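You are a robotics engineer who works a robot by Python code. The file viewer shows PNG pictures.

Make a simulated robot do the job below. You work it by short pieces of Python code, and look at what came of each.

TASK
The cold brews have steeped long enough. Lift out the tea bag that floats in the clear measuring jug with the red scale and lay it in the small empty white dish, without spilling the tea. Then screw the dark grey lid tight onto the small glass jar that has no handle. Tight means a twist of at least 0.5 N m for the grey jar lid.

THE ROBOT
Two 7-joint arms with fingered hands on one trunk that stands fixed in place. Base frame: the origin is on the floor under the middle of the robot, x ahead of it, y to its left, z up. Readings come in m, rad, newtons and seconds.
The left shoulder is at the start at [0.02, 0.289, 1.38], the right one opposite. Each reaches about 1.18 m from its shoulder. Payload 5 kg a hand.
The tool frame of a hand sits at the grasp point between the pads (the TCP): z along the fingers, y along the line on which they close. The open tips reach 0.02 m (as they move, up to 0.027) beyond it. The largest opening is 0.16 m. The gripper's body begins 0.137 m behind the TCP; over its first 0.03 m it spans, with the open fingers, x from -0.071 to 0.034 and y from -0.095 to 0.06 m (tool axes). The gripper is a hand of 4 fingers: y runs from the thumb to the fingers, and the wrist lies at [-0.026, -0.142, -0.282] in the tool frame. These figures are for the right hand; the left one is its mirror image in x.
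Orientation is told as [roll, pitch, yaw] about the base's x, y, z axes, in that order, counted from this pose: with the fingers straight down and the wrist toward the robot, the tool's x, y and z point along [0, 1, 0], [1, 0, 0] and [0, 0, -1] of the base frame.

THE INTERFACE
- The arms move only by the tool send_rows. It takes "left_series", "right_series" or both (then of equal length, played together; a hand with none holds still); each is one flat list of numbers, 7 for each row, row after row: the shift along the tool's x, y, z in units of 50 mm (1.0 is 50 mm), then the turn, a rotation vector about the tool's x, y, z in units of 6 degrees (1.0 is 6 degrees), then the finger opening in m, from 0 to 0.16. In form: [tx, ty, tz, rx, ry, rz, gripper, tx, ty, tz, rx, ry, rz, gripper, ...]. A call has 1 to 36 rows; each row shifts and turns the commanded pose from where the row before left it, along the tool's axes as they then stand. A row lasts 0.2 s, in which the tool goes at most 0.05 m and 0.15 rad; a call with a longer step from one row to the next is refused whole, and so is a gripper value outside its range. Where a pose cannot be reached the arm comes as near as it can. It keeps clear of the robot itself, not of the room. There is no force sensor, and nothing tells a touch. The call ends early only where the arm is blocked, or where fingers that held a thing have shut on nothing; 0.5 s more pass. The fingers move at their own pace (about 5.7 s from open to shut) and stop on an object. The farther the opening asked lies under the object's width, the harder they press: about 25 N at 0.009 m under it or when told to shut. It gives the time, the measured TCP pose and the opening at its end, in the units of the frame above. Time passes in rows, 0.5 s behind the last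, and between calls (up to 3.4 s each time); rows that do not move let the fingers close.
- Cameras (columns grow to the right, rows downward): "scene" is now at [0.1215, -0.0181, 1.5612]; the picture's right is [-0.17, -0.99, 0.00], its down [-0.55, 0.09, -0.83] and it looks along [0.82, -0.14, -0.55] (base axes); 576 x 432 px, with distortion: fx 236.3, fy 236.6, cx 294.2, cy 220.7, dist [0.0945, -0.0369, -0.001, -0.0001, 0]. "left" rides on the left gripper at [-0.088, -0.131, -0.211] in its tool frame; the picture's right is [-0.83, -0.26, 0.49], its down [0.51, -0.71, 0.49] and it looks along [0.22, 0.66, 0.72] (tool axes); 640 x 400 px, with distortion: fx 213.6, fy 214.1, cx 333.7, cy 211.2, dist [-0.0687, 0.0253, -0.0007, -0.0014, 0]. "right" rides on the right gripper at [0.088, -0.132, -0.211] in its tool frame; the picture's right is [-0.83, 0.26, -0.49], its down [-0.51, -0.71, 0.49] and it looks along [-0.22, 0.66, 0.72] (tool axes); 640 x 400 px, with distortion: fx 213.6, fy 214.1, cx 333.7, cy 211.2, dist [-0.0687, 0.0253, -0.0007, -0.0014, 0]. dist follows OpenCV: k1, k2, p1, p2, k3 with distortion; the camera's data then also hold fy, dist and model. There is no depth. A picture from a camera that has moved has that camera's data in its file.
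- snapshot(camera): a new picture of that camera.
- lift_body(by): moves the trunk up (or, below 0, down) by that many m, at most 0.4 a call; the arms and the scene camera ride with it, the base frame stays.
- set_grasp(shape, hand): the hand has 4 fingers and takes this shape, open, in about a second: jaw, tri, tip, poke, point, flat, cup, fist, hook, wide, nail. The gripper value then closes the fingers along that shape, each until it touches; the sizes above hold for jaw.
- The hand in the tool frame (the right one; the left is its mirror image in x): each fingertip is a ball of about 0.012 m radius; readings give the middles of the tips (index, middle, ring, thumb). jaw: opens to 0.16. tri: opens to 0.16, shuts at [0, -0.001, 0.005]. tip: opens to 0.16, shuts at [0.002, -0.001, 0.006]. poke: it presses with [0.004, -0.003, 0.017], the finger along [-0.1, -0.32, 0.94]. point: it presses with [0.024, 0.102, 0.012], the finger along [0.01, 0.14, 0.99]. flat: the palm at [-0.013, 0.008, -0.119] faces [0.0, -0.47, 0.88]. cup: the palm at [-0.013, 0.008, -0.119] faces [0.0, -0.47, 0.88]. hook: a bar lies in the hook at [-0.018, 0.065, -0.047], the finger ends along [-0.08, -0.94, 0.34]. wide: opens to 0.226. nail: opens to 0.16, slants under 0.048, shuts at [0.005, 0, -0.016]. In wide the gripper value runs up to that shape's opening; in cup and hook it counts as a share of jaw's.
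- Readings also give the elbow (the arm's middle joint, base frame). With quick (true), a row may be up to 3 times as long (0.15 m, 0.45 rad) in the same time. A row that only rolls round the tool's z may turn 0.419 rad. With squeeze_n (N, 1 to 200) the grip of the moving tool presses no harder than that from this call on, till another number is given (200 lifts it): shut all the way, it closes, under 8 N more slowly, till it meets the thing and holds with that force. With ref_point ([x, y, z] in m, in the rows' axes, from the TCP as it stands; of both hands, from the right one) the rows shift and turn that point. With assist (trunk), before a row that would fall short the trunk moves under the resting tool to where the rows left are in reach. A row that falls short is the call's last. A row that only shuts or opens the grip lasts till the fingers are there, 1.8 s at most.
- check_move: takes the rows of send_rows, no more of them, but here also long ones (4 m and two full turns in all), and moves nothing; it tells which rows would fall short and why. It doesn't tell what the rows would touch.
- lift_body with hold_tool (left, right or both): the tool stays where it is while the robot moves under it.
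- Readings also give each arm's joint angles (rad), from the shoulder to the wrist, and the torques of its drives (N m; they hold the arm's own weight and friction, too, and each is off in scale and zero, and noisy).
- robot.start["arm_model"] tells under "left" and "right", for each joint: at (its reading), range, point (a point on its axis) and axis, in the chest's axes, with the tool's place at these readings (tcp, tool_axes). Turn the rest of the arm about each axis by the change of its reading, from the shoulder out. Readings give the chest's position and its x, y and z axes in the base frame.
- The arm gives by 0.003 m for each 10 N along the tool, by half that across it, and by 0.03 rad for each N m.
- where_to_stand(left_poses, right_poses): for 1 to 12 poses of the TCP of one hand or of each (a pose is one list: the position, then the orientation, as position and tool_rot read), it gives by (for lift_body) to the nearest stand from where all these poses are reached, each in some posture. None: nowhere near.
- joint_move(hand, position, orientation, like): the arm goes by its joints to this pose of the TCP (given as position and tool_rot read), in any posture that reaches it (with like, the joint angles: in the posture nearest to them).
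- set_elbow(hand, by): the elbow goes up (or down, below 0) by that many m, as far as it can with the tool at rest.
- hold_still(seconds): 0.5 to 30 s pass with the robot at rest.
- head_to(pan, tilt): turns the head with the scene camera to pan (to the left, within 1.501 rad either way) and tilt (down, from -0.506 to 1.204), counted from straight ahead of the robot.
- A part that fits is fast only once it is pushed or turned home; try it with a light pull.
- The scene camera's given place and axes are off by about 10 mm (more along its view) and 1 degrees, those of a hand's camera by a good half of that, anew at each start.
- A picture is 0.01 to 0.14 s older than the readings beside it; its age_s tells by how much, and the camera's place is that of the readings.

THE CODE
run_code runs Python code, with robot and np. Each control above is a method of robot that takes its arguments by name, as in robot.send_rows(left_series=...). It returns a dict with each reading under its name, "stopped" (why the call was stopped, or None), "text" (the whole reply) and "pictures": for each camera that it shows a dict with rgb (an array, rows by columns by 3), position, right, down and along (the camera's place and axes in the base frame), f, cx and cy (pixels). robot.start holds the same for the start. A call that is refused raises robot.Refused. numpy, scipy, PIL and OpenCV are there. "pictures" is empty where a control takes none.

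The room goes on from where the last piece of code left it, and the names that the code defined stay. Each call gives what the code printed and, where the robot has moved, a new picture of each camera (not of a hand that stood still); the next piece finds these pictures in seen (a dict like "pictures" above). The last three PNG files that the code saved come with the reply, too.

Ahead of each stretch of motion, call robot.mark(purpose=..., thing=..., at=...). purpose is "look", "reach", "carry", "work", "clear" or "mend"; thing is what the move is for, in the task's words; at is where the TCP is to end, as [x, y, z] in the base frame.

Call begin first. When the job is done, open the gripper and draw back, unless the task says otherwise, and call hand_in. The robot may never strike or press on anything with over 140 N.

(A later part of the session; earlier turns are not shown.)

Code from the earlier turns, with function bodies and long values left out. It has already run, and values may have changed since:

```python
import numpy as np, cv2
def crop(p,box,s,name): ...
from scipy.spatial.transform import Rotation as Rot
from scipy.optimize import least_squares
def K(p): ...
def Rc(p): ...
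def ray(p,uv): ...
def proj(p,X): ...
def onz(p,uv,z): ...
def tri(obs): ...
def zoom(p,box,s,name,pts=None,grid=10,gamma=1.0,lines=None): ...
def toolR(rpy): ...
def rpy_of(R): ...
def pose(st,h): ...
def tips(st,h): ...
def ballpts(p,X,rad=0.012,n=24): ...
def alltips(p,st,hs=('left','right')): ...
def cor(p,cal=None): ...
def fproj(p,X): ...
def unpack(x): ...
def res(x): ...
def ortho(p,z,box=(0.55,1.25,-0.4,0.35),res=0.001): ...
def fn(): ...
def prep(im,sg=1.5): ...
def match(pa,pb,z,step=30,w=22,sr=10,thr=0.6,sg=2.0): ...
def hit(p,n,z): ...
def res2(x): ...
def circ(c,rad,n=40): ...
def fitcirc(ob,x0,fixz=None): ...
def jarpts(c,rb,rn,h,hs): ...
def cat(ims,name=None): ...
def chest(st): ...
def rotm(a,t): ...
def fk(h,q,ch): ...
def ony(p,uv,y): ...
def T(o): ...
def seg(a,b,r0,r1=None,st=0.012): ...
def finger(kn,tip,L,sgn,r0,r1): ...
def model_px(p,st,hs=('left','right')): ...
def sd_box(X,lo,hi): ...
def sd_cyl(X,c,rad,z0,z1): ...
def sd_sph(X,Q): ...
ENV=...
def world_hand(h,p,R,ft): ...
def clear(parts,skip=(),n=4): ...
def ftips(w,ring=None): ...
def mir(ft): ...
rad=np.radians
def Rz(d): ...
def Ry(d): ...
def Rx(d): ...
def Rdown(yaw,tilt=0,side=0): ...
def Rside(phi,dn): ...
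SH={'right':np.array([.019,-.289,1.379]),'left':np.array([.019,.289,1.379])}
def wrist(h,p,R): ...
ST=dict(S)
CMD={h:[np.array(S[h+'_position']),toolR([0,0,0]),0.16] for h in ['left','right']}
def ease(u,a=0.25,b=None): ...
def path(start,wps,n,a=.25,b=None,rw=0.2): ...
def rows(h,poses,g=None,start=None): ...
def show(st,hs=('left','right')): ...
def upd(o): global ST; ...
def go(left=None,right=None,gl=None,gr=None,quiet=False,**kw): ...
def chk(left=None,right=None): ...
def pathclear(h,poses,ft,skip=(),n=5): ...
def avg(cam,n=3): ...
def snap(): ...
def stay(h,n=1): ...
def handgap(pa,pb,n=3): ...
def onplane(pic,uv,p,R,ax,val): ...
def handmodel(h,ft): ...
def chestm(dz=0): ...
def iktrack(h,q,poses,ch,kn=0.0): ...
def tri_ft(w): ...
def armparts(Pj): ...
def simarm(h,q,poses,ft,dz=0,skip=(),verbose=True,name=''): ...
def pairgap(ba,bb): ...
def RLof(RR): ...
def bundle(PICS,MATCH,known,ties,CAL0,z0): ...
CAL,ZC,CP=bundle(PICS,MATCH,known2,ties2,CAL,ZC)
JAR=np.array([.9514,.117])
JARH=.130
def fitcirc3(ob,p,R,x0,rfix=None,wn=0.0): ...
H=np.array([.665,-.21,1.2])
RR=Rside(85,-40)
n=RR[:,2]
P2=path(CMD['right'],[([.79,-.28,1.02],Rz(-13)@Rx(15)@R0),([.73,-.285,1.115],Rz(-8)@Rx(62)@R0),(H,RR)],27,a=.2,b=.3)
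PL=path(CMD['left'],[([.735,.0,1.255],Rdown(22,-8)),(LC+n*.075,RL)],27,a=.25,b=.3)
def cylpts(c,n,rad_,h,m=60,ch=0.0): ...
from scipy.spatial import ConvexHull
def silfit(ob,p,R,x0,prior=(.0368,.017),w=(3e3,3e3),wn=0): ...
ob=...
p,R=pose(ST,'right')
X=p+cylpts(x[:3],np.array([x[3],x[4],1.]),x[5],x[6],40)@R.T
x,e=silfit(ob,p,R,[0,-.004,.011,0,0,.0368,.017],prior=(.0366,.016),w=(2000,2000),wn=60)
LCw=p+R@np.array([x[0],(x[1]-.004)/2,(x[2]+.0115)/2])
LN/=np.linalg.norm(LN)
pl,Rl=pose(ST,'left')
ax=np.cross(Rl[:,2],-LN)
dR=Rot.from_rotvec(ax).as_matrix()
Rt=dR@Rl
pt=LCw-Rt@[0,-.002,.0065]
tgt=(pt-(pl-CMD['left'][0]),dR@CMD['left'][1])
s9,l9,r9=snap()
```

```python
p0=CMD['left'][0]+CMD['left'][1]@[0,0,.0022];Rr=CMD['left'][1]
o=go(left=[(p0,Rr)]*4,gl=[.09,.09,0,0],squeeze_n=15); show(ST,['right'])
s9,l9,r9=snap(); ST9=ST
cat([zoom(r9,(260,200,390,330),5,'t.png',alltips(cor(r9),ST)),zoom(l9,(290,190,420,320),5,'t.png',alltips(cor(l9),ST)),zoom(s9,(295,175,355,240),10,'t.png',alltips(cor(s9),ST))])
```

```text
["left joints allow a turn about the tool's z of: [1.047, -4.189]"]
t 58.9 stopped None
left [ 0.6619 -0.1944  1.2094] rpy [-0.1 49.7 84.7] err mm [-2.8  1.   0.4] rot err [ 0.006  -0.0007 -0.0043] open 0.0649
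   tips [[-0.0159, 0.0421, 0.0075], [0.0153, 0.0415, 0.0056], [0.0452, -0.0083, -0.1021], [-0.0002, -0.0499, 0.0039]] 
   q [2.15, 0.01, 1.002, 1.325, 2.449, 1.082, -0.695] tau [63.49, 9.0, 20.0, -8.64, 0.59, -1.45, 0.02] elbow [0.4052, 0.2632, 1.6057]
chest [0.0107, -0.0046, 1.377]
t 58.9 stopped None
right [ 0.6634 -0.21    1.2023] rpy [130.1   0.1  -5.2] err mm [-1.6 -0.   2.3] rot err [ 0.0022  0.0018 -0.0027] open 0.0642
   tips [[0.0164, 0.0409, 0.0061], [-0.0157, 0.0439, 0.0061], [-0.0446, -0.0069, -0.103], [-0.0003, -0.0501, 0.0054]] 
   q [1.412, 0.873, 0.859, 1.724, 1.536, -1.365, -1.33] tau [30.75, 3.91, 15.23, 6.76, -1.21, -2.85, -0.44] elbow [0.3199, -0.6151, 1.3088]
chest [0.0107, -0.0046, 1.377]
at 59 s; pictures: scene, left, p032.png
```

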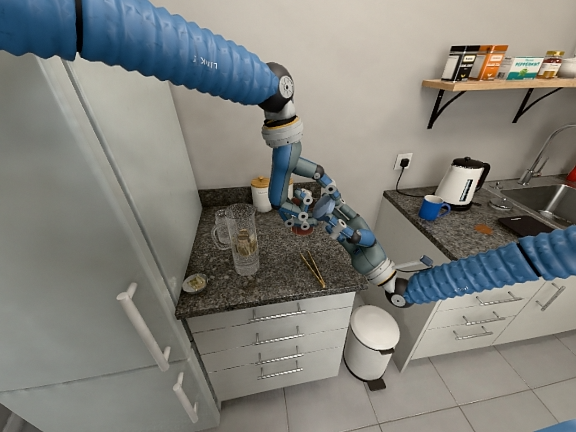

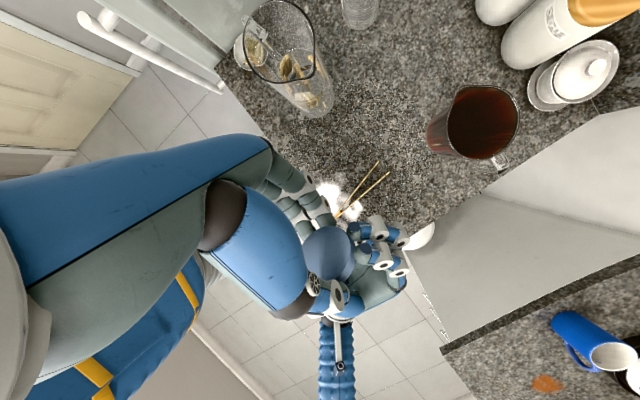

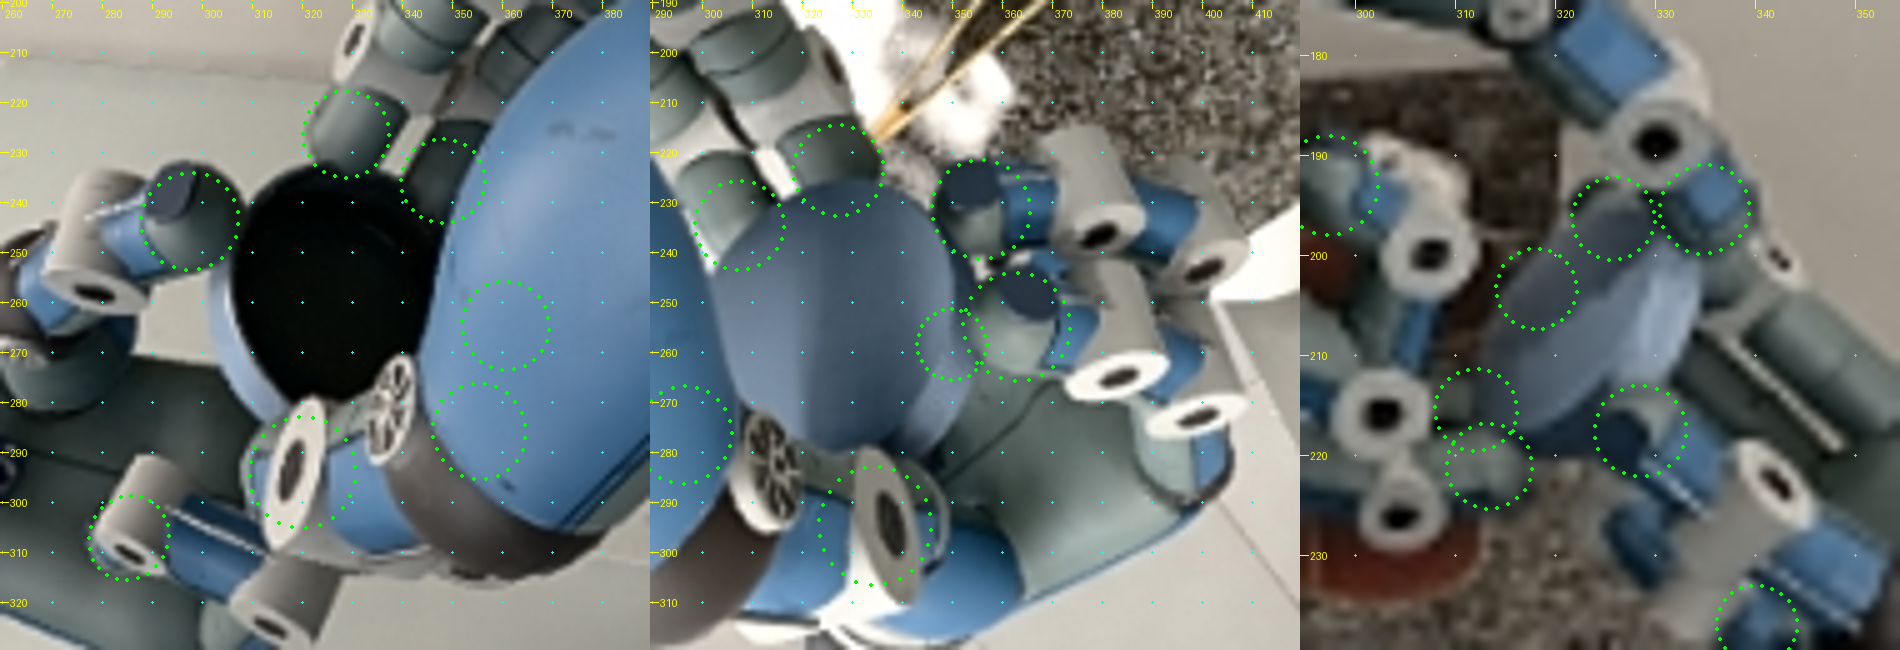

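```python
FTO=tri_ft(.105);FTC=np.array([[.016,.045,.006],[-.015,.045,.006],[-.045,-.007,-.103],[0,-.053,.005]]);FTL=np.array(ST['left_fingertips'])
DZ=-.17;dz=np.array([0,0,DZ])
for phi,dn,zg in [(95,30,.958),(94,28,.958),(95,26,.96),(93,24,.962),(96,32,.955)]:
    Rj=Rside(phi,dn);pj=np.r_[JAR,zg]-Rj@[0,-.002,.004];w=wrist('right',pj,Rj)
    print(phi,dn,zg,'reach',np.linalg.norm(w-SH['right']-dz).round(3),clear(world_hand('right',pj,Rj,tri_ft(.095)),['jar'],4))
    RH=world_hand('right',pj,Rj,FTC)
    print('   ',[(y-phi,handgap(RH,world_hand('left',np.r_[JAR,1.040],Rdown(y),FTL),1)[0][0]) for y in range(phi+30,phi-200,-20)])
WL=np.array([.60,.02,1.33]);pL,RLc=CMD['left'][:2]
PLs=path(CMD['left'],[(pL+n*.06,RLc),(WL,Rdown(80))],16)
qL3,bL=simarm('left',ST['left_joint angles'],PLs,FTL,name='part')
for DZ_ in [-.17,-.05]:
 for SC in ([.675,-.13],[.66,-.11],[.70,-.135]):
  for y0 in [70,90]:
    PS=path([WL+dz,Rdown(80)],[(np.r_[SC,1.09],Rdown(y0)),(np.r_[SC,1.04],Rdown(y0))],10)+[(np.r_[SC,1.04],Rdown(y)) for y in range(y0-5,-91,-5)]
    tr=iktrack('left',qL3,PS,chestm(DZ_));print(DZ_,SC,y0)
    for y,t in list(zip(range(y0,-91,-5),tr[9:])):
        if y in (y0,0,-30,-50,-70): print('   ',y,t[0].round(2),'err %.3f'%t[1],clear(armparts(t[2]),[],1))
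```

```text
95 30 0.958 reach 0.836 [(0.017, 'counter', 'ring'), (0.029, 'jug', 'wrist'), (0.033, 'pitcher', 'cam'), (0.097, 'phandle', 'thumb')]
    [(30, 0.015), (10, 0.017), (-10, 0.025), (-30, 0.027), (-50, 0.027), (-70, 0.025), (-90, 0.02), (-110, 0.016), (-130, 0.014), (-150, 0.016), (-170, 0.016), (-190, 0.02)]
94 28 0.958 reach 0.833 [(0.014, 'counter', 'ring'), (0.03, 'jug', 'wrist'), (0.034, 'pitcher', 'cam'), (0.096, 'phandle', 'thumb')]
    [(30, 0.018), (10, 0.021), (-10, 0.029), (-30, 0.029), (-50, 0.029), (-70, 0.026), (-90, 0.022), (-110, 0.018), (-130, 0.017), (-150, 0.019), (-170, 0.019), (-190, 0.024)]
95 26 0.96 reach 0.839 [(0.014, 'counter', 'ring'), (0.022, 'jug', 'wrist'), (0.043, 'pitcher', 'cam'), (0.095, 'tongs', 'wrist')]
    [(30, 0.019), (10, 0.024), (-10, 0.032), (-30, 0.031), (-50, 0.03), (-70, 0.025), (-90, 0.021), (-110, 0.02), (-130, 0.019), (-150, 0.02), (-170, 0.021), (-190, 0.027)]
93 24 0.962 reach 0.831 [(0.013, 'counter', 'ring'), (0.031, 'jug', 'wrist'), (0.041, 'pitcher', 'cam'), (0.086, 'tongs', 'wrist')]
    [(30, 0.021), (10, 0.027), (-10, 0.035), (-30, 0.033), (-50, 0.031), (-70, 0.025), (-90, 0.021), (-110, 0.02), (-130, 0.02), (-150, 0.021), (-170, 0.023), (-190, 0.029)]
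96 32 0.955 reach 0.84 [(0.017, 'counter', 'ring'), (0.028, 'jug', 'wrist'), (0.032, 'pitcher', 'cam'), (0.098, 'phandle', 'thumb')]
    [(30, 0.013), (10, 0.014), (-10, 0.022), (-30, 0.025), (-50, 0.026), (-70, 0.026), (-90, 0.02), (-110, 0.015), (-130, 0.013), (-150, 0.014), (-170, 0.014), (-190, 0.018)]
part left maxerr 0.0001 q [ 2.52 -0.14  0.87  1.41  2.28  1.7  -0.74] margin [0.45 0.26 1.56 1.1  0.4  0.31 2.24] dq 0.07 elbow [0.31 0.2  1.72] 
     [(0.076, 'fridge', 'fore', 4), (0.091, 'pitcher', 'index', 4), (0.162, 'phandle', 'index', 5), (0.236, 'jug', 'index', 0)]
-0.17 [0.675, -0.13] 70
    70 [ 2.12 -0.4   0.97  0.94  2.    1.75 -0.85] err 0.001 [(0.215, 'fridge', 'upper')]
    0 [ 2.15  0.04  1.16  1.6   1.48  1.16 -1.54] err 0.000 [(0.117, 'fridge', 'fore')]
    -30 [ 2.07  0.2   1.22  1.64  1.49  0.91 -2.11] err 0.000 [(0.08, 'fridge', 'fore')]
    -50 [ 1.97  0.26  1.31  1.58  1.66  0.83 -2.64] err 0.000 [(0.049, 'fridge', 'fore')]
    -70 [ 1.7   0.27  1.65  1.44  1.7   1.05 -3.  ] err 0.057 [(0.014, 'fridge', 'fore')]
-0.17 [0.675, -0.13] 90
    90 [ 1.93 -0.4   1.09  0.6   1.9   2.01 -0.68] err 0.059 [(0.196, 'fridge', 'upper')]
    0 [ 2.09  0.06  1.23  1.6   1.42  1.23 -1.55] err 0.000 [(0.105, 'fridge', 'fore')]
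    -30 [ 2.01  0.21  1.29  1.64  1.44  0.97 -2.12] err 0.000 [(0.073, 'fridge', 'fore')]
    -50 [ 1.93  0.27  1.37  1.58  1.61  0.88 -2.64] err 0.000 [(0.045, 'fridge', 'fore')]
    -70 [ 1.69  0.27  1.66  1.44  1.69  1.06 -3.  ] err 0.057 [(0.014, 'fridge', 'fore')]
-0.17 [0.66, -0.11] 70
    70 [ 2.19 -0.36  0.93  1.08  2.07  1.69 -0.81] err 0.000 [(0.211, 'fridge', 'upper')]
    0 [ 2.21  0.07  1.12  1.68  1.5   1.12 -1.51] err 0.000 [(0.126, 'fridge', 'fore')]
    -30 [ 2.12  0.23  1.17  1.72  1.5   0.87 -2.07] err 0.000 [(0.087, 'fridge', 'fore')]
    -50 [ 2.02  0.3   1.26  1.65  1.68  0.79 -2.62] err 0.000 [(0.054, 'fridge', 'fore')]
    -70 [ 1.74  0.33  1.61  1.53  1.73  1.02 -3.  ] err 0.050 [(0.014, 'fridge', 'fore')]
-0.17 [0.66, -0.11] 90
    90 [ 2.03 -0.4   1.    0.79  2.06  1.94 -0.6 ] err 0.011 [(0.205, 'fridge', 'upper')]
    0 [ 2.16  0.09  1.17  1.68  1.46  1.18 -1.51] err 0.000 [(0.117, 'fridge', 'fore')]
    -30 [ 2.08  0.25  1.22  1.72  1.46  0.91 -2.08] err 0.000 [(0.082, 'fridge', 'fore')]
    -50 [ 1.99  0.31  1.3   1.65  1.64  0.83 -2.61] err 0.000 [(0.051, 'fridge', 'fore')]
    -70 [ 1.73  0.33  1.62  1.53  1.72  1.03 -3.  ] err 0.049 [(0.014, 'fridge', 'fore')]
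-0.17 [0.7, -0.135] 70
    70 [ 2.02 -0.4   1.04  0.79  1.86  1.82 -0.91] err 0.012 [(0.204, 'fridge', 'upper')]
    0 [ 2.09  0.03  1.21  1.52  1.44  1.2  -1.61] err 0.000 [(0.104, 'fridge', 'fore')]
    -30 [ 2.01  0.18  1.27  1.56  1.48  0.95 -2.18] err 0.000 [(0.067, 'fridge', 'fore')]
    -50 [ 1.91  0.24  1.36  1.49  1.65  0.88 -2.71] err 0.000 [(0.038, 'fridge', 'fore')]
    -70 [ 1.65  0.23  1.73  1.34  1.67  1.11 -3.  ] err 0.076 [(0.01, 'fridge', 'fore')]
-0.17 [0.7, -0.135] 90
    90 [ 1.87 -0.4   1.05  0.38  1.84  2.01 -0.81] err 0.122 [(0.168, 'pitcher', 'fore')]
    0 [ 2.04  0.05  1.27  1.52  1.39  1.25 -1.62] err 0.000 [(0.095, 'fridge', 'fore')]
    -30 [ 1.96  0.2   1.33  1.56  1.44  0.99 -2.19] err 0.000 [(0.061, 'fridge', 'fore')]
    -50 [ 1.88  0.25  1.41  1.49  1.61  0.91 -2.71] err 0.000 [(0.035, 'fridge', 'fore')]
    -70 [ 1.64  0.23  1.74  1.34  1.66  1.12 -3.  ] err 0.076 [(0.01, 'fridge', 'fore')]
-0.05 [0.675, -0.13] 70
    70 [ 1.94 -0.4   0.95  0.99  1.87  1.67 -0.73] err 0.000 [(0.193, 'fridge', 'upper')]
    0 [ 1.99  0.01  1.09  1.63  1.28  1.12 -1.39] err 0.000 [(0.09, 'fridge', 'upper')]
    -30 [ 1.96  0.15  1.09  1.68  1.27  0.79 -1.92] err 0.000 [(0.069, 'fridge', 'fore')]
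    -50 [ 1.91  0.22  1.12  1.61  1.51  0.63 -2.51] err 0.000 [(0.046, 'fridge', 'fore')]
    -70 [ 1.65  0.28  1.45  1.48  1.68  0.83 -3.  ] err 0.056 [(0.012, 'fridge', 'fore')]
-0.05 [0.675, -0.13] 90
    90 [ 1.75 -0.4   1.12  0.66  1.76  1.94 -0.57] err 0.044 [(0.185, 'fridge', 'upper')]
    0 [ 1.92  0.04  1.17  1.63  1.22  1.19 -1.42] err 0.000 [(0.08, 'fridge', 'upper')]
    -30 [ 1.9   0.19  1.17  1.68  1.23  0.86 -1.96] err 0.000 [(0.061, 'fridge', 'fore')]
    -50 [ 1.85  0.24  1.2   1.61  1.46  0.7  -2.52] err 0.000 [(0.04, 'fridge', 'fore')]
    -70 [ 1.64  0.28  1.46  1.48  1.67  0.84 -3.  ] err 0.056 [(0.012, 'fridge', 'fore')]
-0.05 [0.66, -0.11] 70
    70 [ 2.01 -0.37  0.91  1.12  1.93  1.61 -0.68] err 0.000 [(0.185, 'fridge', 'upper')]
    0 [ 2.05  0.03  1.03  1.72  1.29  1.07 -1.33] err 0.000 [(0.1, 'fridge', 'upper')]
    -30 [ 2.02  0.17  1.02  1.75  1.26  0.74 -1.86] err 0.000 [(0.076, 'fridge', 'fore')]
    -50 [ 1.98  0.24  1.04  1.69  1.51  0.56 -2.45] err 0.000 [(0.052, 'fridge', 'fore')]
    -70 [ 1.7   0.33  1.38  1.56  1.7   0.78 -3.  ] err 0.048 [(0.013, 'fridge', 'fore')]
-0.05 [0.66, -0.11] 90
    90 [ 1.87 -0.4   0.97  0.85  1.97  1.83 -0.5 ] err 0.009 [(0.189, 'fridge', 'upper')]
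    0 [ 2.    0.05  1.09  1.72  1.25  1.13 -1.35] err 0.000 [(0.091, 'fridge', 'upper')]
    -30 [ 1.98  0.2   1.08  1.75  1.24  0.79 -1.88] err 0.000 [(0.07, 'fridge', 'fore')]
    -50 [ 1.94  0.26  1.1   1.69  1.48  0.61 -2.46] err 0.000 [(0.048, 'fridge', 'fore')]
    -70 [ 1.7   0.33  1.39  1.56  1.7   0.79 -3.  ] err 0.048 [(0.013, 'fridge', 'fore')]
-0.05 [0.7, -0.135] 70
    70 [ 1.85 -0.4   1.01  0.85  1.76  1.73 -0.8 ] err 0.009 [(0.189, 'fridge', 'upper')]
    0 [ 1.93  0.01  1.13  1.55  1.26  1.14 -1.46] err 0.000 [(0.082, 'fridge', 'upper')]
    -30 [ 1.9   0.15  1.14  1.59  1.29  0.82 -2.02] err 0.000 [(0.058, 'fridge', 'fore')]
    -50 [ 1.84  0.21  1.2   1.52  1.53  0.69 -2.6 ] err 0.000 [(0.034, 'fridge', 'fore')]
    -70 [ 1.58  0.25  1.55  1.38  1.65  0.91 -3.  ] err 0.078 [(0.007, 'fridge', 'fore')]
-0.05 [0.7, -0.135] 90
    90 [ 1.67 -0.4   1.18  0.46  1.6   1.98 -0.69] err 0.099 [(0.182, 'pitcher', 'fore')]
    0 [ 1.86  0.04  1.22  1.55  1.19  1.22 -1.5 ] err 0.000 [(0.072, 'fridge', 'fore')]
    -30 [ 1.83  0.18  1.24  1.59  1.23  0.9  -2.05] err 0.000 [(0.051, 'fridge', 'fore')]
    -50 [ 1.78  0.23  1.28  1.52  1.47  0.76 -2.61] err 0.000 [(0.031, 'fridge', 'fore')]
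    -70 [ 1.57  0.25  1.56  1.38  1.64  0.92 -3.  ] err 0.077 [(0.007, 'fridge', 'fore')]
at 59 s; pictures: none, as the robot has not moved
```

```python
pl,Rl=pose(ST9,'left')
for nm,o_ in [('ringDIP',[(s9,(307.5,200)),(r9,(286,310.7))]),('ringPIP',[(s9,(302.7,215.7)),(r9,(305.3,322.8))])]:
    X,e=T(o_);print(nm,e,(X-pl)@Rl)
from scipy.optimize import minimize
SC=np.array([.668,-.122]);DN=25;ZG=.966
RJ=Rside(93,DN);OFF=np.array([0,-.002,.004])
def jp(x,y,z,phi): R=Rside(phi,DN); return (np.array([x,y,z])-R@OFF,R)
GJ=jp(*JAR,ZG,93)
def jarpart(p,R):
    c=p+R@OFF; t=np.linspace(0,2*np.pi,12,endpoint=False)
    return np.vstack([np.c_[c[0]+.03*np.cos(t),c[1]+.03*np.sin(t),np.full(12,c[2]+z),np.full(12,.008)] for z in (ZC-ZG+.008,0,.035,ZC-ZG+JARH-.008)])
def evalpath(wps,n=30,ft=FTC,withjar=True):
    Pq=path(GJ,[jp(*w) for w in wps],n);best={}
    for i,(p,R) in enumerate(Pq):
        parts=world_hand('right',p,R,ft)
        if withjar: parts['JAR']=jarpart(p,R)
        for d,e,nm in clear(parts,['jar'] if withjar else [],20):
            if e not in best or d<best[e][0]:best[e]=(d,e,nm,i)
    return Pq,sorted(best.values())[:5]
for wps in ([(.951,.108,1.01,93),(.935,.02,1.09,90),(.86,-.095,1.10,88),(.74,-.13,1.05,88),(SC[0]+.005,SC[1],.995,88),(*SC,ZG,88)],
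            [(.952,.11,1.01,93),(.93,.01,1.085,85),(.85,-.095,1.08,82),(.74,-.13,1.04,84),(SC[0]+.005,SC[1],.995,85),(*SC,ZG,85)]):
    Pq,c=evalpath(wps);print(c)
    simarm('right',[1.76,-0.04,0.38,0.75,1.19,-0.56,-0.65],[GJ]+Pq,FTC,DZ,['jar'])
```

```text
ringDIP [array([-0.1,  0.1]), array([-0.2, -0.2])] [ 0.0565 -0.0126 -0.0746]
ringPIP [array([ 0.7, -1.7]), array([2.3, 2.7])] [ 0.0662  0.0197 -0.0607]
[(0.0, 'counter', 'JAR', 29), (0.003, 'tongs', 'JAR', 28), (0.007, 'jug', 'ring', 14), (0.038, 'pitcher', 'cam', 0), (0.098, 'phandle', 'thumb', 0)]
 right maxerr 0.0002 q [ 2.1   0.86  0.5   2.01  1.87 -0.39 -2.03] margin [0.73 0.36 2.01 0.5  0.99 1.45 0.97] dq 0.18 elbow [ 0.31 -0.62  1.34] 
     [(0.007, 'jug', 'ring', 15), (0.009, 'tongs', 'ring', 30), (0.018, 'counter', 'ring', 0), (0.038, 'pitcher', 'cam', 0)]
[(-0.005, 'jug', 'ring', 14), (0.0, 'counter', 'JAR', 29), (0.003, 'tongs', 'JAR', 28), (0.038, 'pitcher', 'cam', 0), (0.098, 'phandle', 'thumb', 0)]
 right maxerr 0.0002 q [ 2.17  0.77  0.38  2.05  2.03 -0.51 -2.1 ] margin [0.72 0.36 1.94 0.45 0.83 1.45 0.9 ] dq 0.11 elbow [ 0.32 -0.59  1.37] 
     [(-0.005, 'jug', 'ring', 15), (0.009, 'tongs', 'ring', 30), (0.018, 'counter', 'ring', 0), (0.038, 'pitcher', 'cam', 0)]
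at 59 s; pictures: none, as the robot has not moved
```

```python
TG=np.vstack([seg([.627,-.2155,.915],[.80,-.166,.915],.006,.006,.006),seg([.627,-.2155,.915],[.805,-.2005,.915],.006,.006,.006)])
ENV['tongs']=lambda X:sd_sph(X,TG)
for wps in ([(.951,.11,1.02,93),(.93,.03,1.11,92),(.855,-.085,1.135,92),(.745,-.128,1.09,90),(SC[0]+.012,SC[1],1.01,88),(*SC,ZG,88)],
            [(.951,.108,1.03,93),(.925,.02,1.12,93),(.845,-.092,1.13,94),(.74,-.13,1.08,92),(SC[0]+.012,SC[1],1.01,90),(*SC,ZG,90)],
            [(.951,.108,1.03,93),(.925,.02,1.125,93),(.845,-.095,1.14,94),(.735,-.133,1.085,92),(SC[0]+.012,SC[1]-.002,1.01,90),(*SC,ZG,90)]):
    Pq,c=evalpath(wps);print(c)
    simarm('right',[1.76,-0.04,0.38,0.75,1.19,-0.56,-0.65],[GJ]+Pq,FTC,DZ,['jar'])
WPS=wps
# parting
WL=np.array([.585,.03,1.30])
PLs=path(CMD['left'],[(pL+n*.05,RLc),(WL,Rdown(68))],18,a=.3,b=.3)
E1=(np.array([.775,-.175,1.30]),Rside(92,DN))
Ps=path(CMD['right'],[(H-n*.022+[.004,0,0],RR),([.71,-.225,1.215],Rside(88,-12)),E1],18,a=.35,b=.3)
qL3,bL=simarm('left',ST['left_joint angles'],PLs,FTL,name='part')
qR3,bR=simarm('right',ST['right_joint angles'],Ps,tri_ft(.1),name='part');print([handgap(a,b,1)[0][0] for a,b in zip(bR,bL)])
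_,bLw=simarm('left',qL3,[(WL+dz,Rdown(68))],FTL,DZ)
HV=jp(.955,.035,1.02,93)
PJ=path([E1[0]+dz,E1[1]],[jp(.875,-.075,1.135,93),jp(.943,.02,1.095,93),jp(.953,.075,1.03,93),GJ],26)
qR4,bR=simarm('right',qR3,PJ,tri_ft(.11),DZ,name='tojar');print(pairgap(bR,bLw))
_,bR=simarm('right',qR4,Pq,FTC,DZ,['jar'],name='bring');print(pairgap(bR,bLw))
for h,Pq_ in (('right',Ps),('left',PLs)):
    rr=np.array(rows(h,Pq_)).reshape(-1,7);print(np.linalg.norm(rr[:,:3],axis=1).max(),np.linalg.norm(rr[:,3:6],axis=1).max()*rad(6))
```

```text
[(0.0, 'counter', 'JAR', 29), (0.008, 'tongs', 'ring', 29), (0.031, 'jug', 'flange', 2), (0.038, 'pitcher', 'cam', 0), (0.098, 'phandle', 'thumb', 0)]
 right maxerr 0.0002 q [ 2.11  0.86  0.49  2.01  1.87 -0.39 -2.03] margin [0.64 0.36 2.01 0.5  0.99 1.42 0.97] dq 0.21 elbow [ 0.31 -0.62  1.34] 
     [(0.008, 'tongs', 'ring', 30), (0.018, 'counter', 'ring', 0), (0.031, 'jug', 'flange', 3), (0.038, 'pitcher', 'cam', 0)]
[(0.0, 'counter', 'JAR', 29), (0.008, 'tongs', 'ring', 29), (0.032, 'jug', 'flange', 0), (0.038, 'pitcher', 'cam', 0), (0.098, 'phandle', 'thumb', 0)]
 right maxerr 0.0002 q [ 2.08  0.88  0.53  1.98  1.73 -0.36 -1.91] margin [0.65 0.36 2.03 0.53 1.14 1.37 1.09] dq 0.18 elbow [ 0.31 -0.62  1.33] 
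     [(0.008, 'tongs', 'ring', 30), (0.018, 'counter', 'ring', 0), (0.032, 'jug', 'wrist', 0), (0.038, 'pitcher', 'cam', 0)]
[(0.0, 'counter', 'JAR', 29), (0.008, 'tongs', 'ring', 29), (0.032, 'jug', 'flange', 0), (0.038, 'pitcher', 'cam', 0), (0.098, 'phandle', 'thumb', 0)]
 right maxerr 0.0002 q [ 2.08  0.88  0.53  1.98  1.73 -0.36 -1.91] margin [0.63 0.36 2.03 0.53 1.14 1.36 1.09] dq 0.17 elbow [ 0.31 -0.62  1.33] 
     [(0.008, 'tongs', 'ring', 30), (0.018, 'counter', 'ring', 0), (0.032, 'jug', 'wrist', 0), (0.038, 'pitcher', 'cam', 0)]
part left maxerr 0.0002 q [ 2.56 -0.08  0.88  1.61  2.19  1.54 -0.81] margin [0.41 0.32 1.56 0.9  0.4  0.47 2.18] dq 0.05 elbow [0.29 0.23 1.74] 
     [(0.077, 'fridge', 'fore', 5), (0.088, 'pitcher', 'index', 5), (0.157, 'phandle', 'index', 6), (0.236, 'jug', 'index', 0)]
part right maxerr 0.0002 q [ 2.35  0.7   0.39  1.65  0.97 -0.5  -0.84] margin [0.62 1.1  1.71 0.79 1.33 0.61 1.67] dq 0.14 elbow [ 0.3  -0.57  1.6 ] 
     [(0.08, 'counter', 'flange', 2), (0.132, 'tongs', 'palm', 2), (0.16, 'jug', 'middle', 5), (0.182, 'pitcher', 'middle', 0)]
[0.033, 0.039, 0.052, 0.067, 0.082, 0.088, 0.092, 0.098, 0.107, 0.115, 0.123, 0.133, 0.145, 0.157, 0.167, 0.175, 0.18, 0.178]
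 left maxerr 0.0000 q [ 2.56 -0.08  0.88  1.61  2.19  1.54 -0.81] margin [0.41 0.32 1.68 0.9  0.67 0.47 2.19] dq 0.0 elbow [0.29 0.23 1.57] 
     [(0.086, 'pitcher', 'index', 0), (0.114, 'phandle', 'index', 0), (0.15, 'fridge', 'middle', 0), (0.2, 'counter', 'index', 0)]
tojar right maxerr 0.0001 q [ 1.71  0.06  0.6   0.79  1.09 -0.48 -0.71] margin [0.62 0.46 1.96 0.76 1.77 1.44 2.16] dq 0.06 elbow [ 0.48 -0.29  1.24] 
     [(0.012, 'jug', 'palm', 17), (0.014, 'jar', 'thumb', 23), (0.018, 'counter', 'ring', 25), (0.038, 'pitcher', 'cam', 25)]
((0.119, 'fore', 'cam'), 17)
bring right maxerr 0.0002 q [ 1.55  1.12  1.26  1.98  1.13  0.04 -1.55] margin [0.69 0.46 1.31 0.53 1.66 1.44 1.45] dq 0.17 elbow [ 0.25 -0.68  1.19] 
     [(0.008, 'tongs', 'ring', 29), (0.018, 'counter', 'ring', 29), (0.032, 'jug', 'flange', 0), (0.038, 'pitcher', 'cam', 0)]
((0.094, 'fore', 'cam'), 7)
0.3418512287779521 0.1366523548137934
0.3964612005812665 0.10983070678252156
at 59 s; pictures: none, as the robot has not moved
```

```python
DZ=-.15;dz=np.array([0,0,DZ])
WL=np.array([.585,.02,1.29])
PLs=path(CMD['left'],[(pL+n*.05,RLc),(WL,Rdown(68))],18,a=.3,b=.3)
E1=(np.array([.79,-.15,1.165]),Rside(93,DN))
Ps=path(CMD['right'],[(H-n*.02+[.004,0,0],RR),([.715,-.22,1.175],Rside(88,-12)),E1],18,a=.35,b=.3)
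qL3,bL=simarm('left',ST['left_joint angles'],PLs,FTL,name='part')
qR3,bR=simarm('right',ST['right_joint angles'],Ps,tri_ft(.1),name='part');g_=[handgap(a,b,1)[0][0] for a,b in zip(bR,bL)];print(g_)
c_=chk(left=PLs,right=Ps);print(c_)
if min(g_)>.025 and c_.startswith('every'):
    robot.mark(purpose='clear',thing='dark grey lid, left in the left hand',at=[0.79,-0.15,1.165])
    o=go(left=stay('left',2)+PLs,right=stay('right',2)+Ps,gl=0,gr=[.085,.085]+[.115]*18)
    s10,l10,r10=snap(); ST10=ST
    cat([zoom(l10,(290,200,380,310),8,'t.png',alltips(cor(l10),ST)),zoom(s10,(200,150,290,240),10,'t.png',alltips(cor(s10),ST))])
```

```text
part left maxerr 0.0002 q [ 2.54 -0.1   0.88  1.6   2.19  1.53 -0.79] margin [0.42 0.3  1.56 0.91 0.4  0.47 2.2 ] dq 0.04 elbow [0.3  0.22 1.73] 
     [(0.078, 'fridge', 'fore', 5), (0.087, 'pitcher', 'index', 5), (0.155, 'phandle', 'index', 7), (0.236, 'jug', 'index', 0)]
part right maxerr 0.0001 q [ 2.04  0.68  0.51  1.57  1.13 -0.5  -1.14] margin [0.92 1.08 1.71 0.79 1.33 0.61 1.67] dq 0.12 elbow [ 0.36 -0.56  1.51] 
     [(0.08, 'counter', 'flange', 3), (0.092, 'jug', 'ring', 17), (0.125, 'pitcher', 'thumb', 17), (0.133, 'tongs', 'palm', 1)]
[0.033, 0.038, 0.051, 0.066, 0.08, 0.096, 0.108, 0.118, 0.13, 0.142, 0.153, 0.164, 0.175, 0.187, 0.197, 0.204, 0.208, 0.21]
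every row is in reach
left fingertips at the last pose, as now bent (base frame): [[0.613, 0.055, 1.284], [0.586, 0.066, 1.285], [0.539, 0.031, 1.393], [0.565, -0.025, 1.287]]
right fingertips at the last pose, as now bent (base frame): [[0.829, -0.135, 1.179], [0.831, -0.148, 1.15], [0.787, -0.262, 1.169], [0.738, -0.147, 1.165]]
["left joints allow a turn about the tool's z of: [2.269, -4.363]", "right joints allow a turn about the tool's z of: [2.269, -1.571]"]
t 64.2 stopped None
left [0.5846 0.0212 1.2909] rpy [-0.1 -0.1 68. ] err mm [-0.4  1.2  0.9] rot err [ 0.0006 -0.0013  0.0002] open 0.0648
   tips [[-0.0159, 0.0421, 0.0075], [0.0153, 0.0415, 0.0056], [0.045, -0.0074, -0.1026], [0.0, -0.0504, 0.0036]] 
   q [2.555, -0.091, 0.88, 1.625, 2.196, 1.525, -0.791] tau [49.45, 14.09, 8.46, -10.32, -2.51, 2.23, 0.3] elbow [0.2845, 0.2225, 1.7378]
right [ 0.7892 -0.1507  1.1657] rpy [65.1  0.1  3. ] err mm [-0.8 -0.7  0.7] rot err [0.0025 0.0011 0.0006] open 0.1136
   tips [[0.0145, 0.0684, 0.0064], [-0.016, 0.0698, 0.006], [-0.0451, -0.0116, -0.0869], [0.0002, -0.0703, 0.0048]] 
   q [2.051, 0.682, 0.511, 1.583, 1.141, -0.49, -1.15] tau [36.39, -5.45, 16.45, -7.52, 1.79, -2.66, -0.27] elbow [0.3506, -0.5601, 1.5174]
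chest [0.01, -0.0041, 1.3794]
at 64 s; pictures: scene, right, left, p033.png
```

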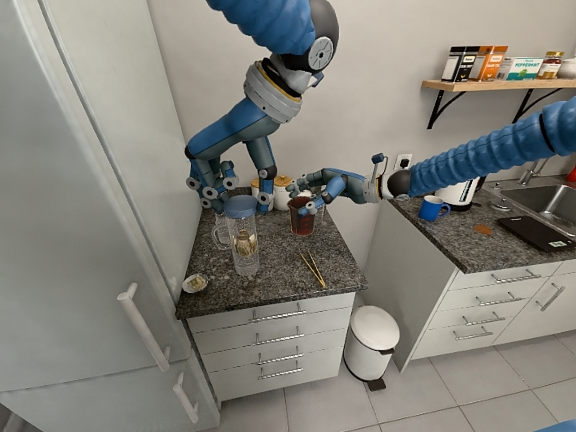

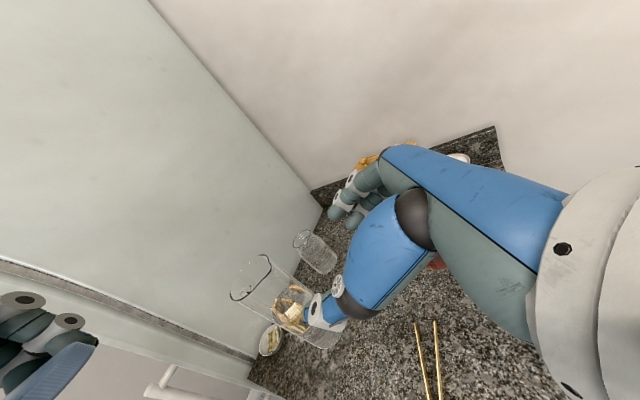

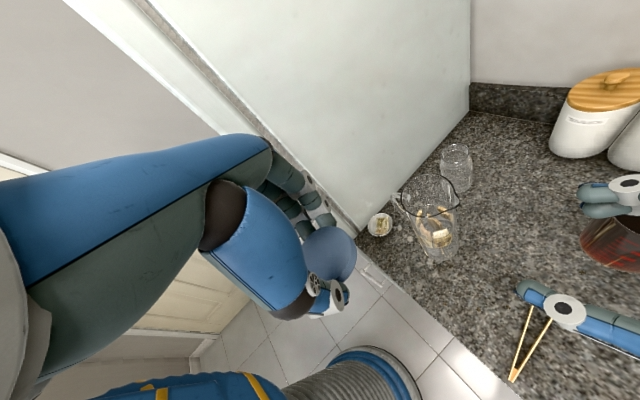

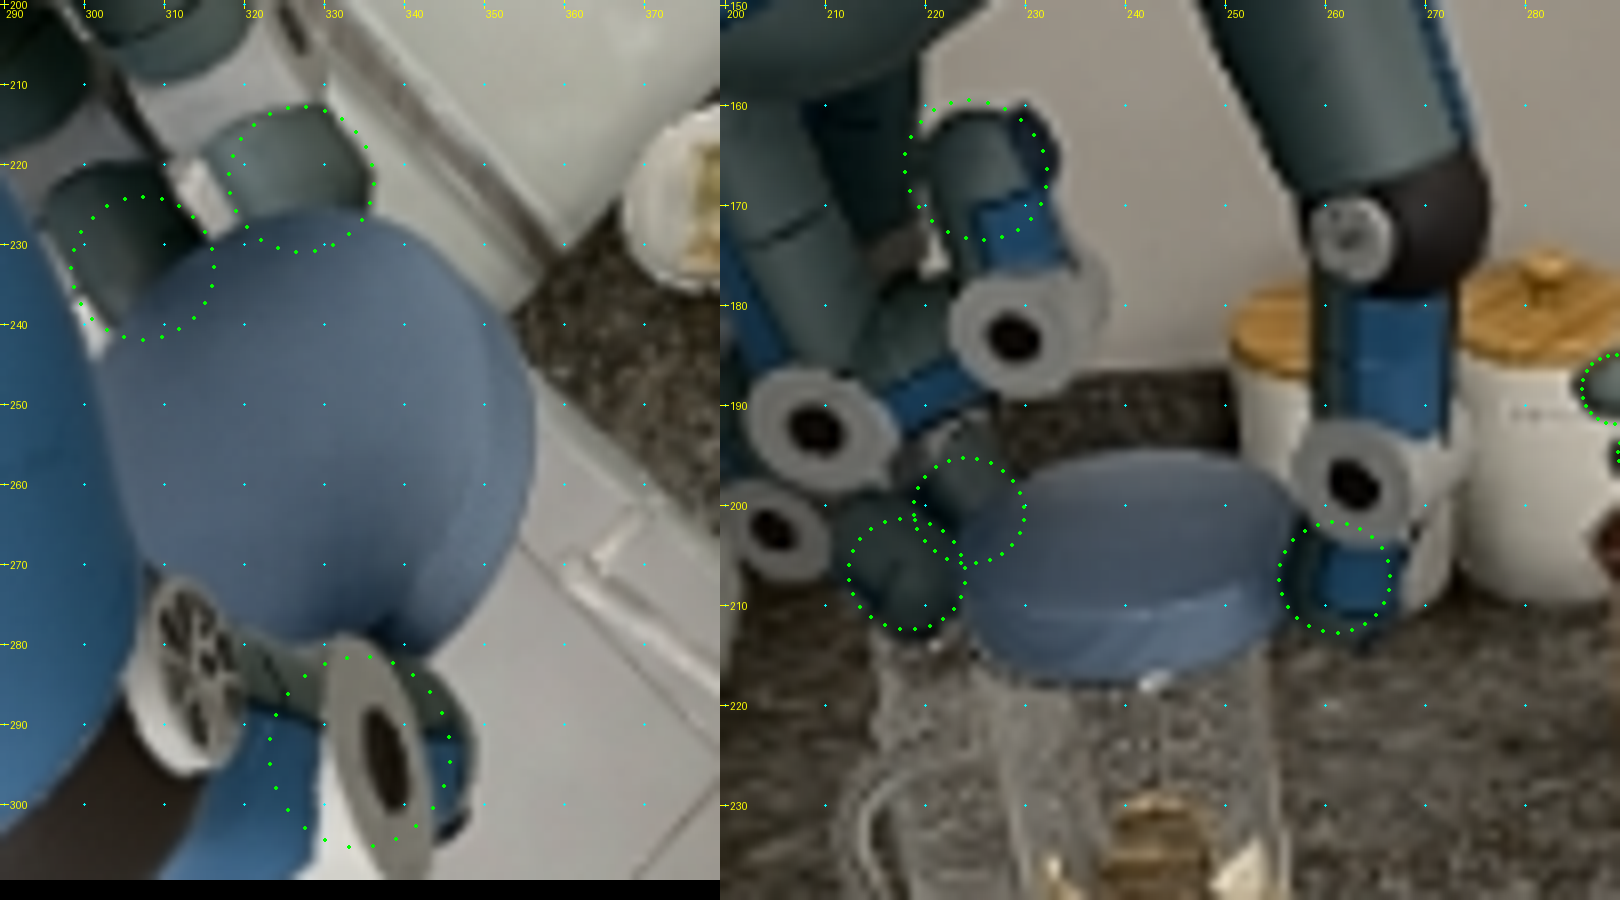

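```python
_,bLw=simarm('left',ST['left_joint angles'],[(WL+dz,Rdown(68))],FTL,DZ)
_,bRw=simarm('right',ST['right_joint angles'],[E1]*3,tri_ft(.115),DZ);print(pairgap(bRw,bLw))
robot.mark(purpose='reach',thing='small glass jar without a handle',at=list(map(float,GJ[0])))
o=upd(robot.lift_body(by=DZ,hold_tool='right')); CMD['left'][0]=CMD['left'][0]+dz; print(o['text'][:100]); show(ST)
s11,l11,r11=snap(); ST11=ST
J=jarpts(JAR,.038,.031,JARH,.10)
cat([zoom(l11,(430,95,530,195),8,'t.png',fproj(cor(l11),J)),zoom(r11,(280,215,350,285),11,'t.png',fproj(cor(r11),J))])
```

```text
left maxerr 0.0001 q [ 2.54 -0.1   0.88  1.6   2.19  1.53 -0.79] margin [0.41 0.3  1.68 0.89 0.67 0.47 2.21] dq 0.02 elbow [0.3  0.22 1.58] 
     [(0.084, 'pitcher', 'index', 0), (0.118, 'phandle', 'index', 0), (0.16, 'fridge', 'middle', 0), (0.21, 'counter', 'index', 0)]
 right maxerr 0.0000 q [ 2.35  0.61  0.37  1.6   1.03 -0.54 -0.83] margin [0.62 1.01 2.05 0.91 1.72 1.47 1.85] dq 0.32 elbow [ 0.32 -0.53  1.47] 
     [(0.092, 'jug', 'ring', 0), (0.128, 'pitcher', 'thumb', 0), (0.207, 'tongs', 'ring', 0), (0.216, 'counter', 'ring', 0)]
((0.145, 'cam', 'cam'), 0)
time: 67.2
left_position: [0.5833, 0.0213, 1.141]
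left_tool_rot: [0.001, -0.001, 1.187]
left_opening
t 67.2 stopped None
left [0.5833 0.0213 1.141 ] rpy [ 0.1 -0.1 68. ] err mm [-1.7  1.3  1. ] rot err [0.0013 0.0006 0.0002] open 0.0648
   tips [[-0.0159, 0.0421, 0.0075], [0.0153, 0.0415, 0.0056], [0.045, -0.0074, -0.1026], [0.0, -0.0504, 0.0036]] 
   q [2.562, -0.096, 0.871, 1.618, 2.204, 1.52, -0.801] tau [48.68, 14.3, 8.16, -10.22, -2.5, 2.09, 0.37] elbow [0.283, 0.2197, 1.5887]
right [ 0.7891 -0.1502  1.1662] rpy [65.2  0.1  2.9] err mm [-0.9 -0.2  1.2] rot err [ 0.0034  0.0022 -0.0014] open 0.1136
   tips [[0.0145, 0.0684, 0.0064], [-0.016, 0.0698, 0.006], [-0.0451, -0.0116, -0.0869], [0.0002, -0.0703, 0.0048]] 
   q [2.361, 0.592, 0.353, 1.614, 1.065, -0.541, -0.848] tau [35.01, -8.78, 14.22, -14.36, 2.36, -1.8, -0.2] elbow [0.3081, -0.5271, 1.4737]
chest [0.0084, -0.0023, 1.2291]
at 67 s; pictures: scene, left, p034.png
```

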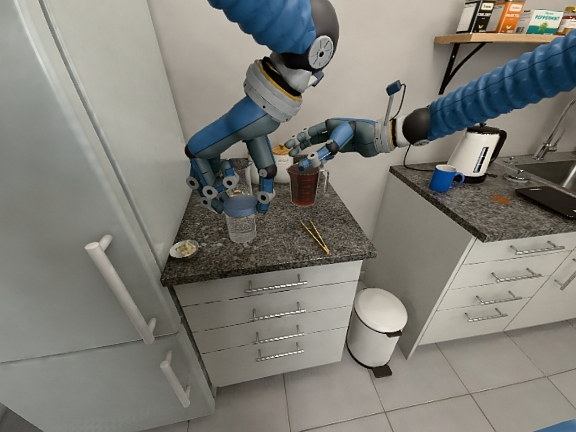

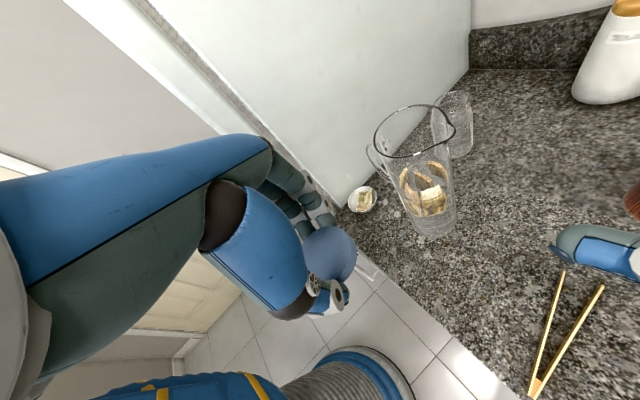

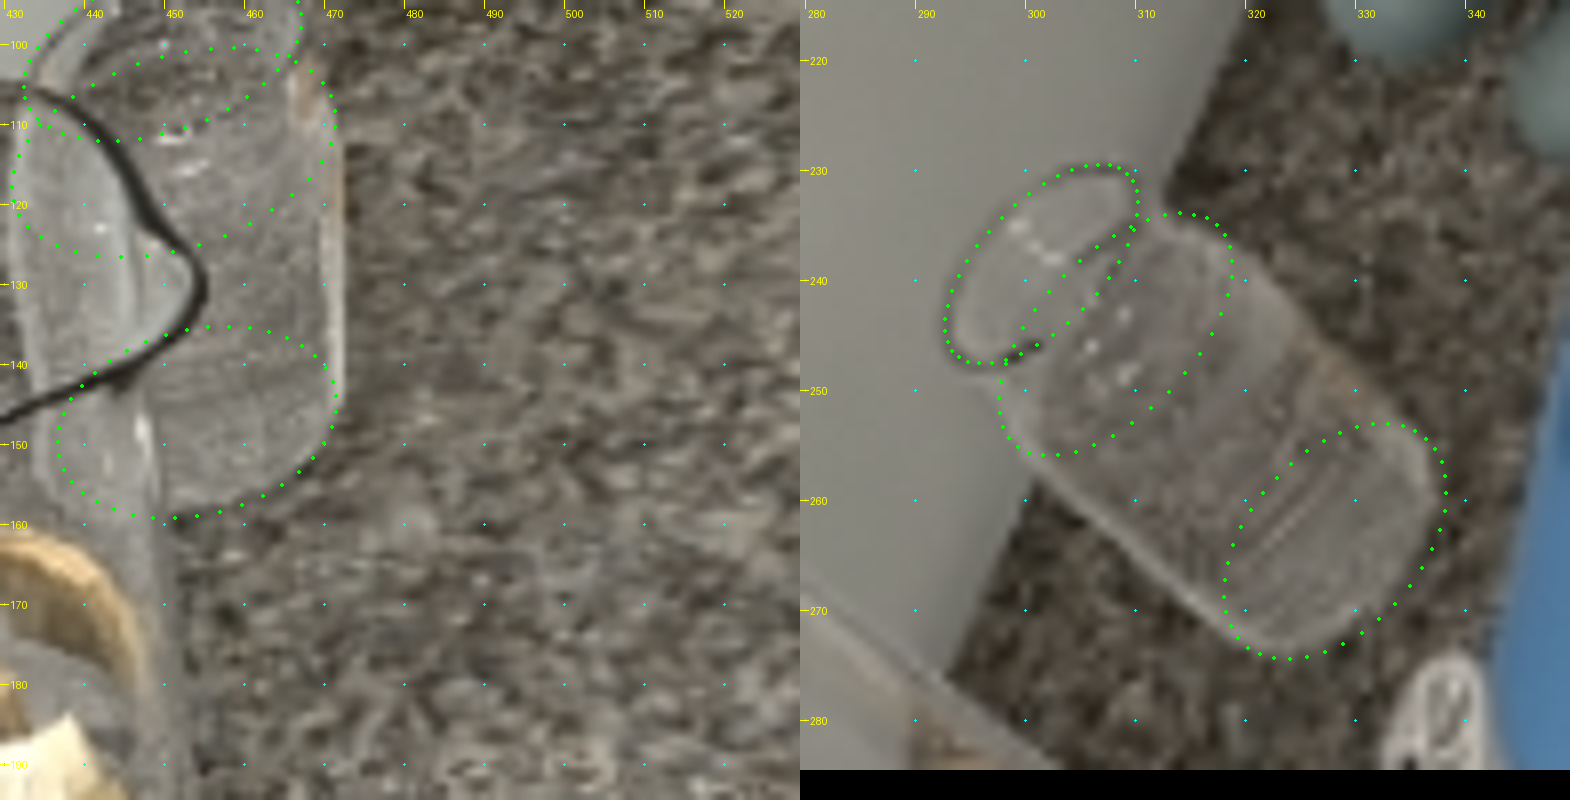

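```python
PJ=path(CMD['right'],[jp(.872,-.062,1.148,93),jp(.937,.038,1.108,93),jp(.9514,.102,1.035,93),jp(.9517,.112,1.005,93)],18,a=.3,b=.4)
qR4,bR=simarm('right',ST['right_joint angles'],PJ+path(PJ[-1],[GJ],4),ST['right_fingertips'],DZ,name='tojar');print(pairgap(bR,bLw))
c_=chk(right=PJ+[GJ]);print(c_)
pc=pathclear('right',PJ,ST['right_fingertips'],['jar']);print(pc)
if pc[0][0]>.027 and c_.startswith('every'):
    o=go(right=PJ,gr=.112)
    s12,l12,r12=snap(); ST12=ST
    J=jarpts(JAR,.039,.031,JARH,.10)
    cat([zoom(l12,(380,0,640,200),4,'t.png',fproj(cor(l12),J),grid=20),zoom(r12,(270,190,390,330),7,'t.png',fproj(cor(r12),J))])
```

```text
tojar right maxerr 0.0002 q [ 1.69  0.03  0.55  0.76  1.18 -0.51 -0.75] margin [0.61 0.43 2.02 0.73 1.69 1.45 2.15] dq 0.08 elbow [ 0.48 -0.29  1.25] 
     [(0.018, 'counter', 'ring', 21), (0.018, 'jar', 'thumb', 15), (0.03, 'jug', 'flange', 19), (0.032, 'pitcher', 'thumb', 8)]
((0.09, 'fore', 'cam'), 11)
every row is in reach
right fingertips at the last pose, as now bent (base frame): [[1.021, 0.13, 0.98], [1.023, 0.117, 0.952], [0.947, 0.016, 0.965], [0.882, 0.116, 0.967]]
[(0.032, 'jug', 'flange', 16), (0.032, 'pitcher', 'thumb', 8), (0.057, 'counter', 'ring', 17), (0.09, 'phandle', 'thumb', 17), (0.091, 'canist', 'middle', 10)]
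["right joints allow a turn about the tool's z of: [0.873, -0.524]"]
t 71.3 stopped None
right [0.9527 0.1113 1.0097] rpy [65.2  0.2  3. ] err mm [-1.2  2.8  3. ] rot err [ 0.0034  0.0032 -0.0004] open 0.1126
   tips [[0.0147, 0.0682, 0.0061], [-0.0163, 0.0696, 0.0056], [-0.0451, -0.0116, -0.0869], [-0.0003, -0.0699, 0.0046]] 
   q [1.763, 0.056, 0.559, 0.834, 1.152, -0.494, -0.721] tau [45.13, 3.0, 10.62, -18.16, 2.48, -1.31, -0.26] elbow [0.4671, -0.2946, 1.2894]
chest [0.0105, -0.0016, 1.2298]
at 71 s; pictures: scene, right, p035.png
```

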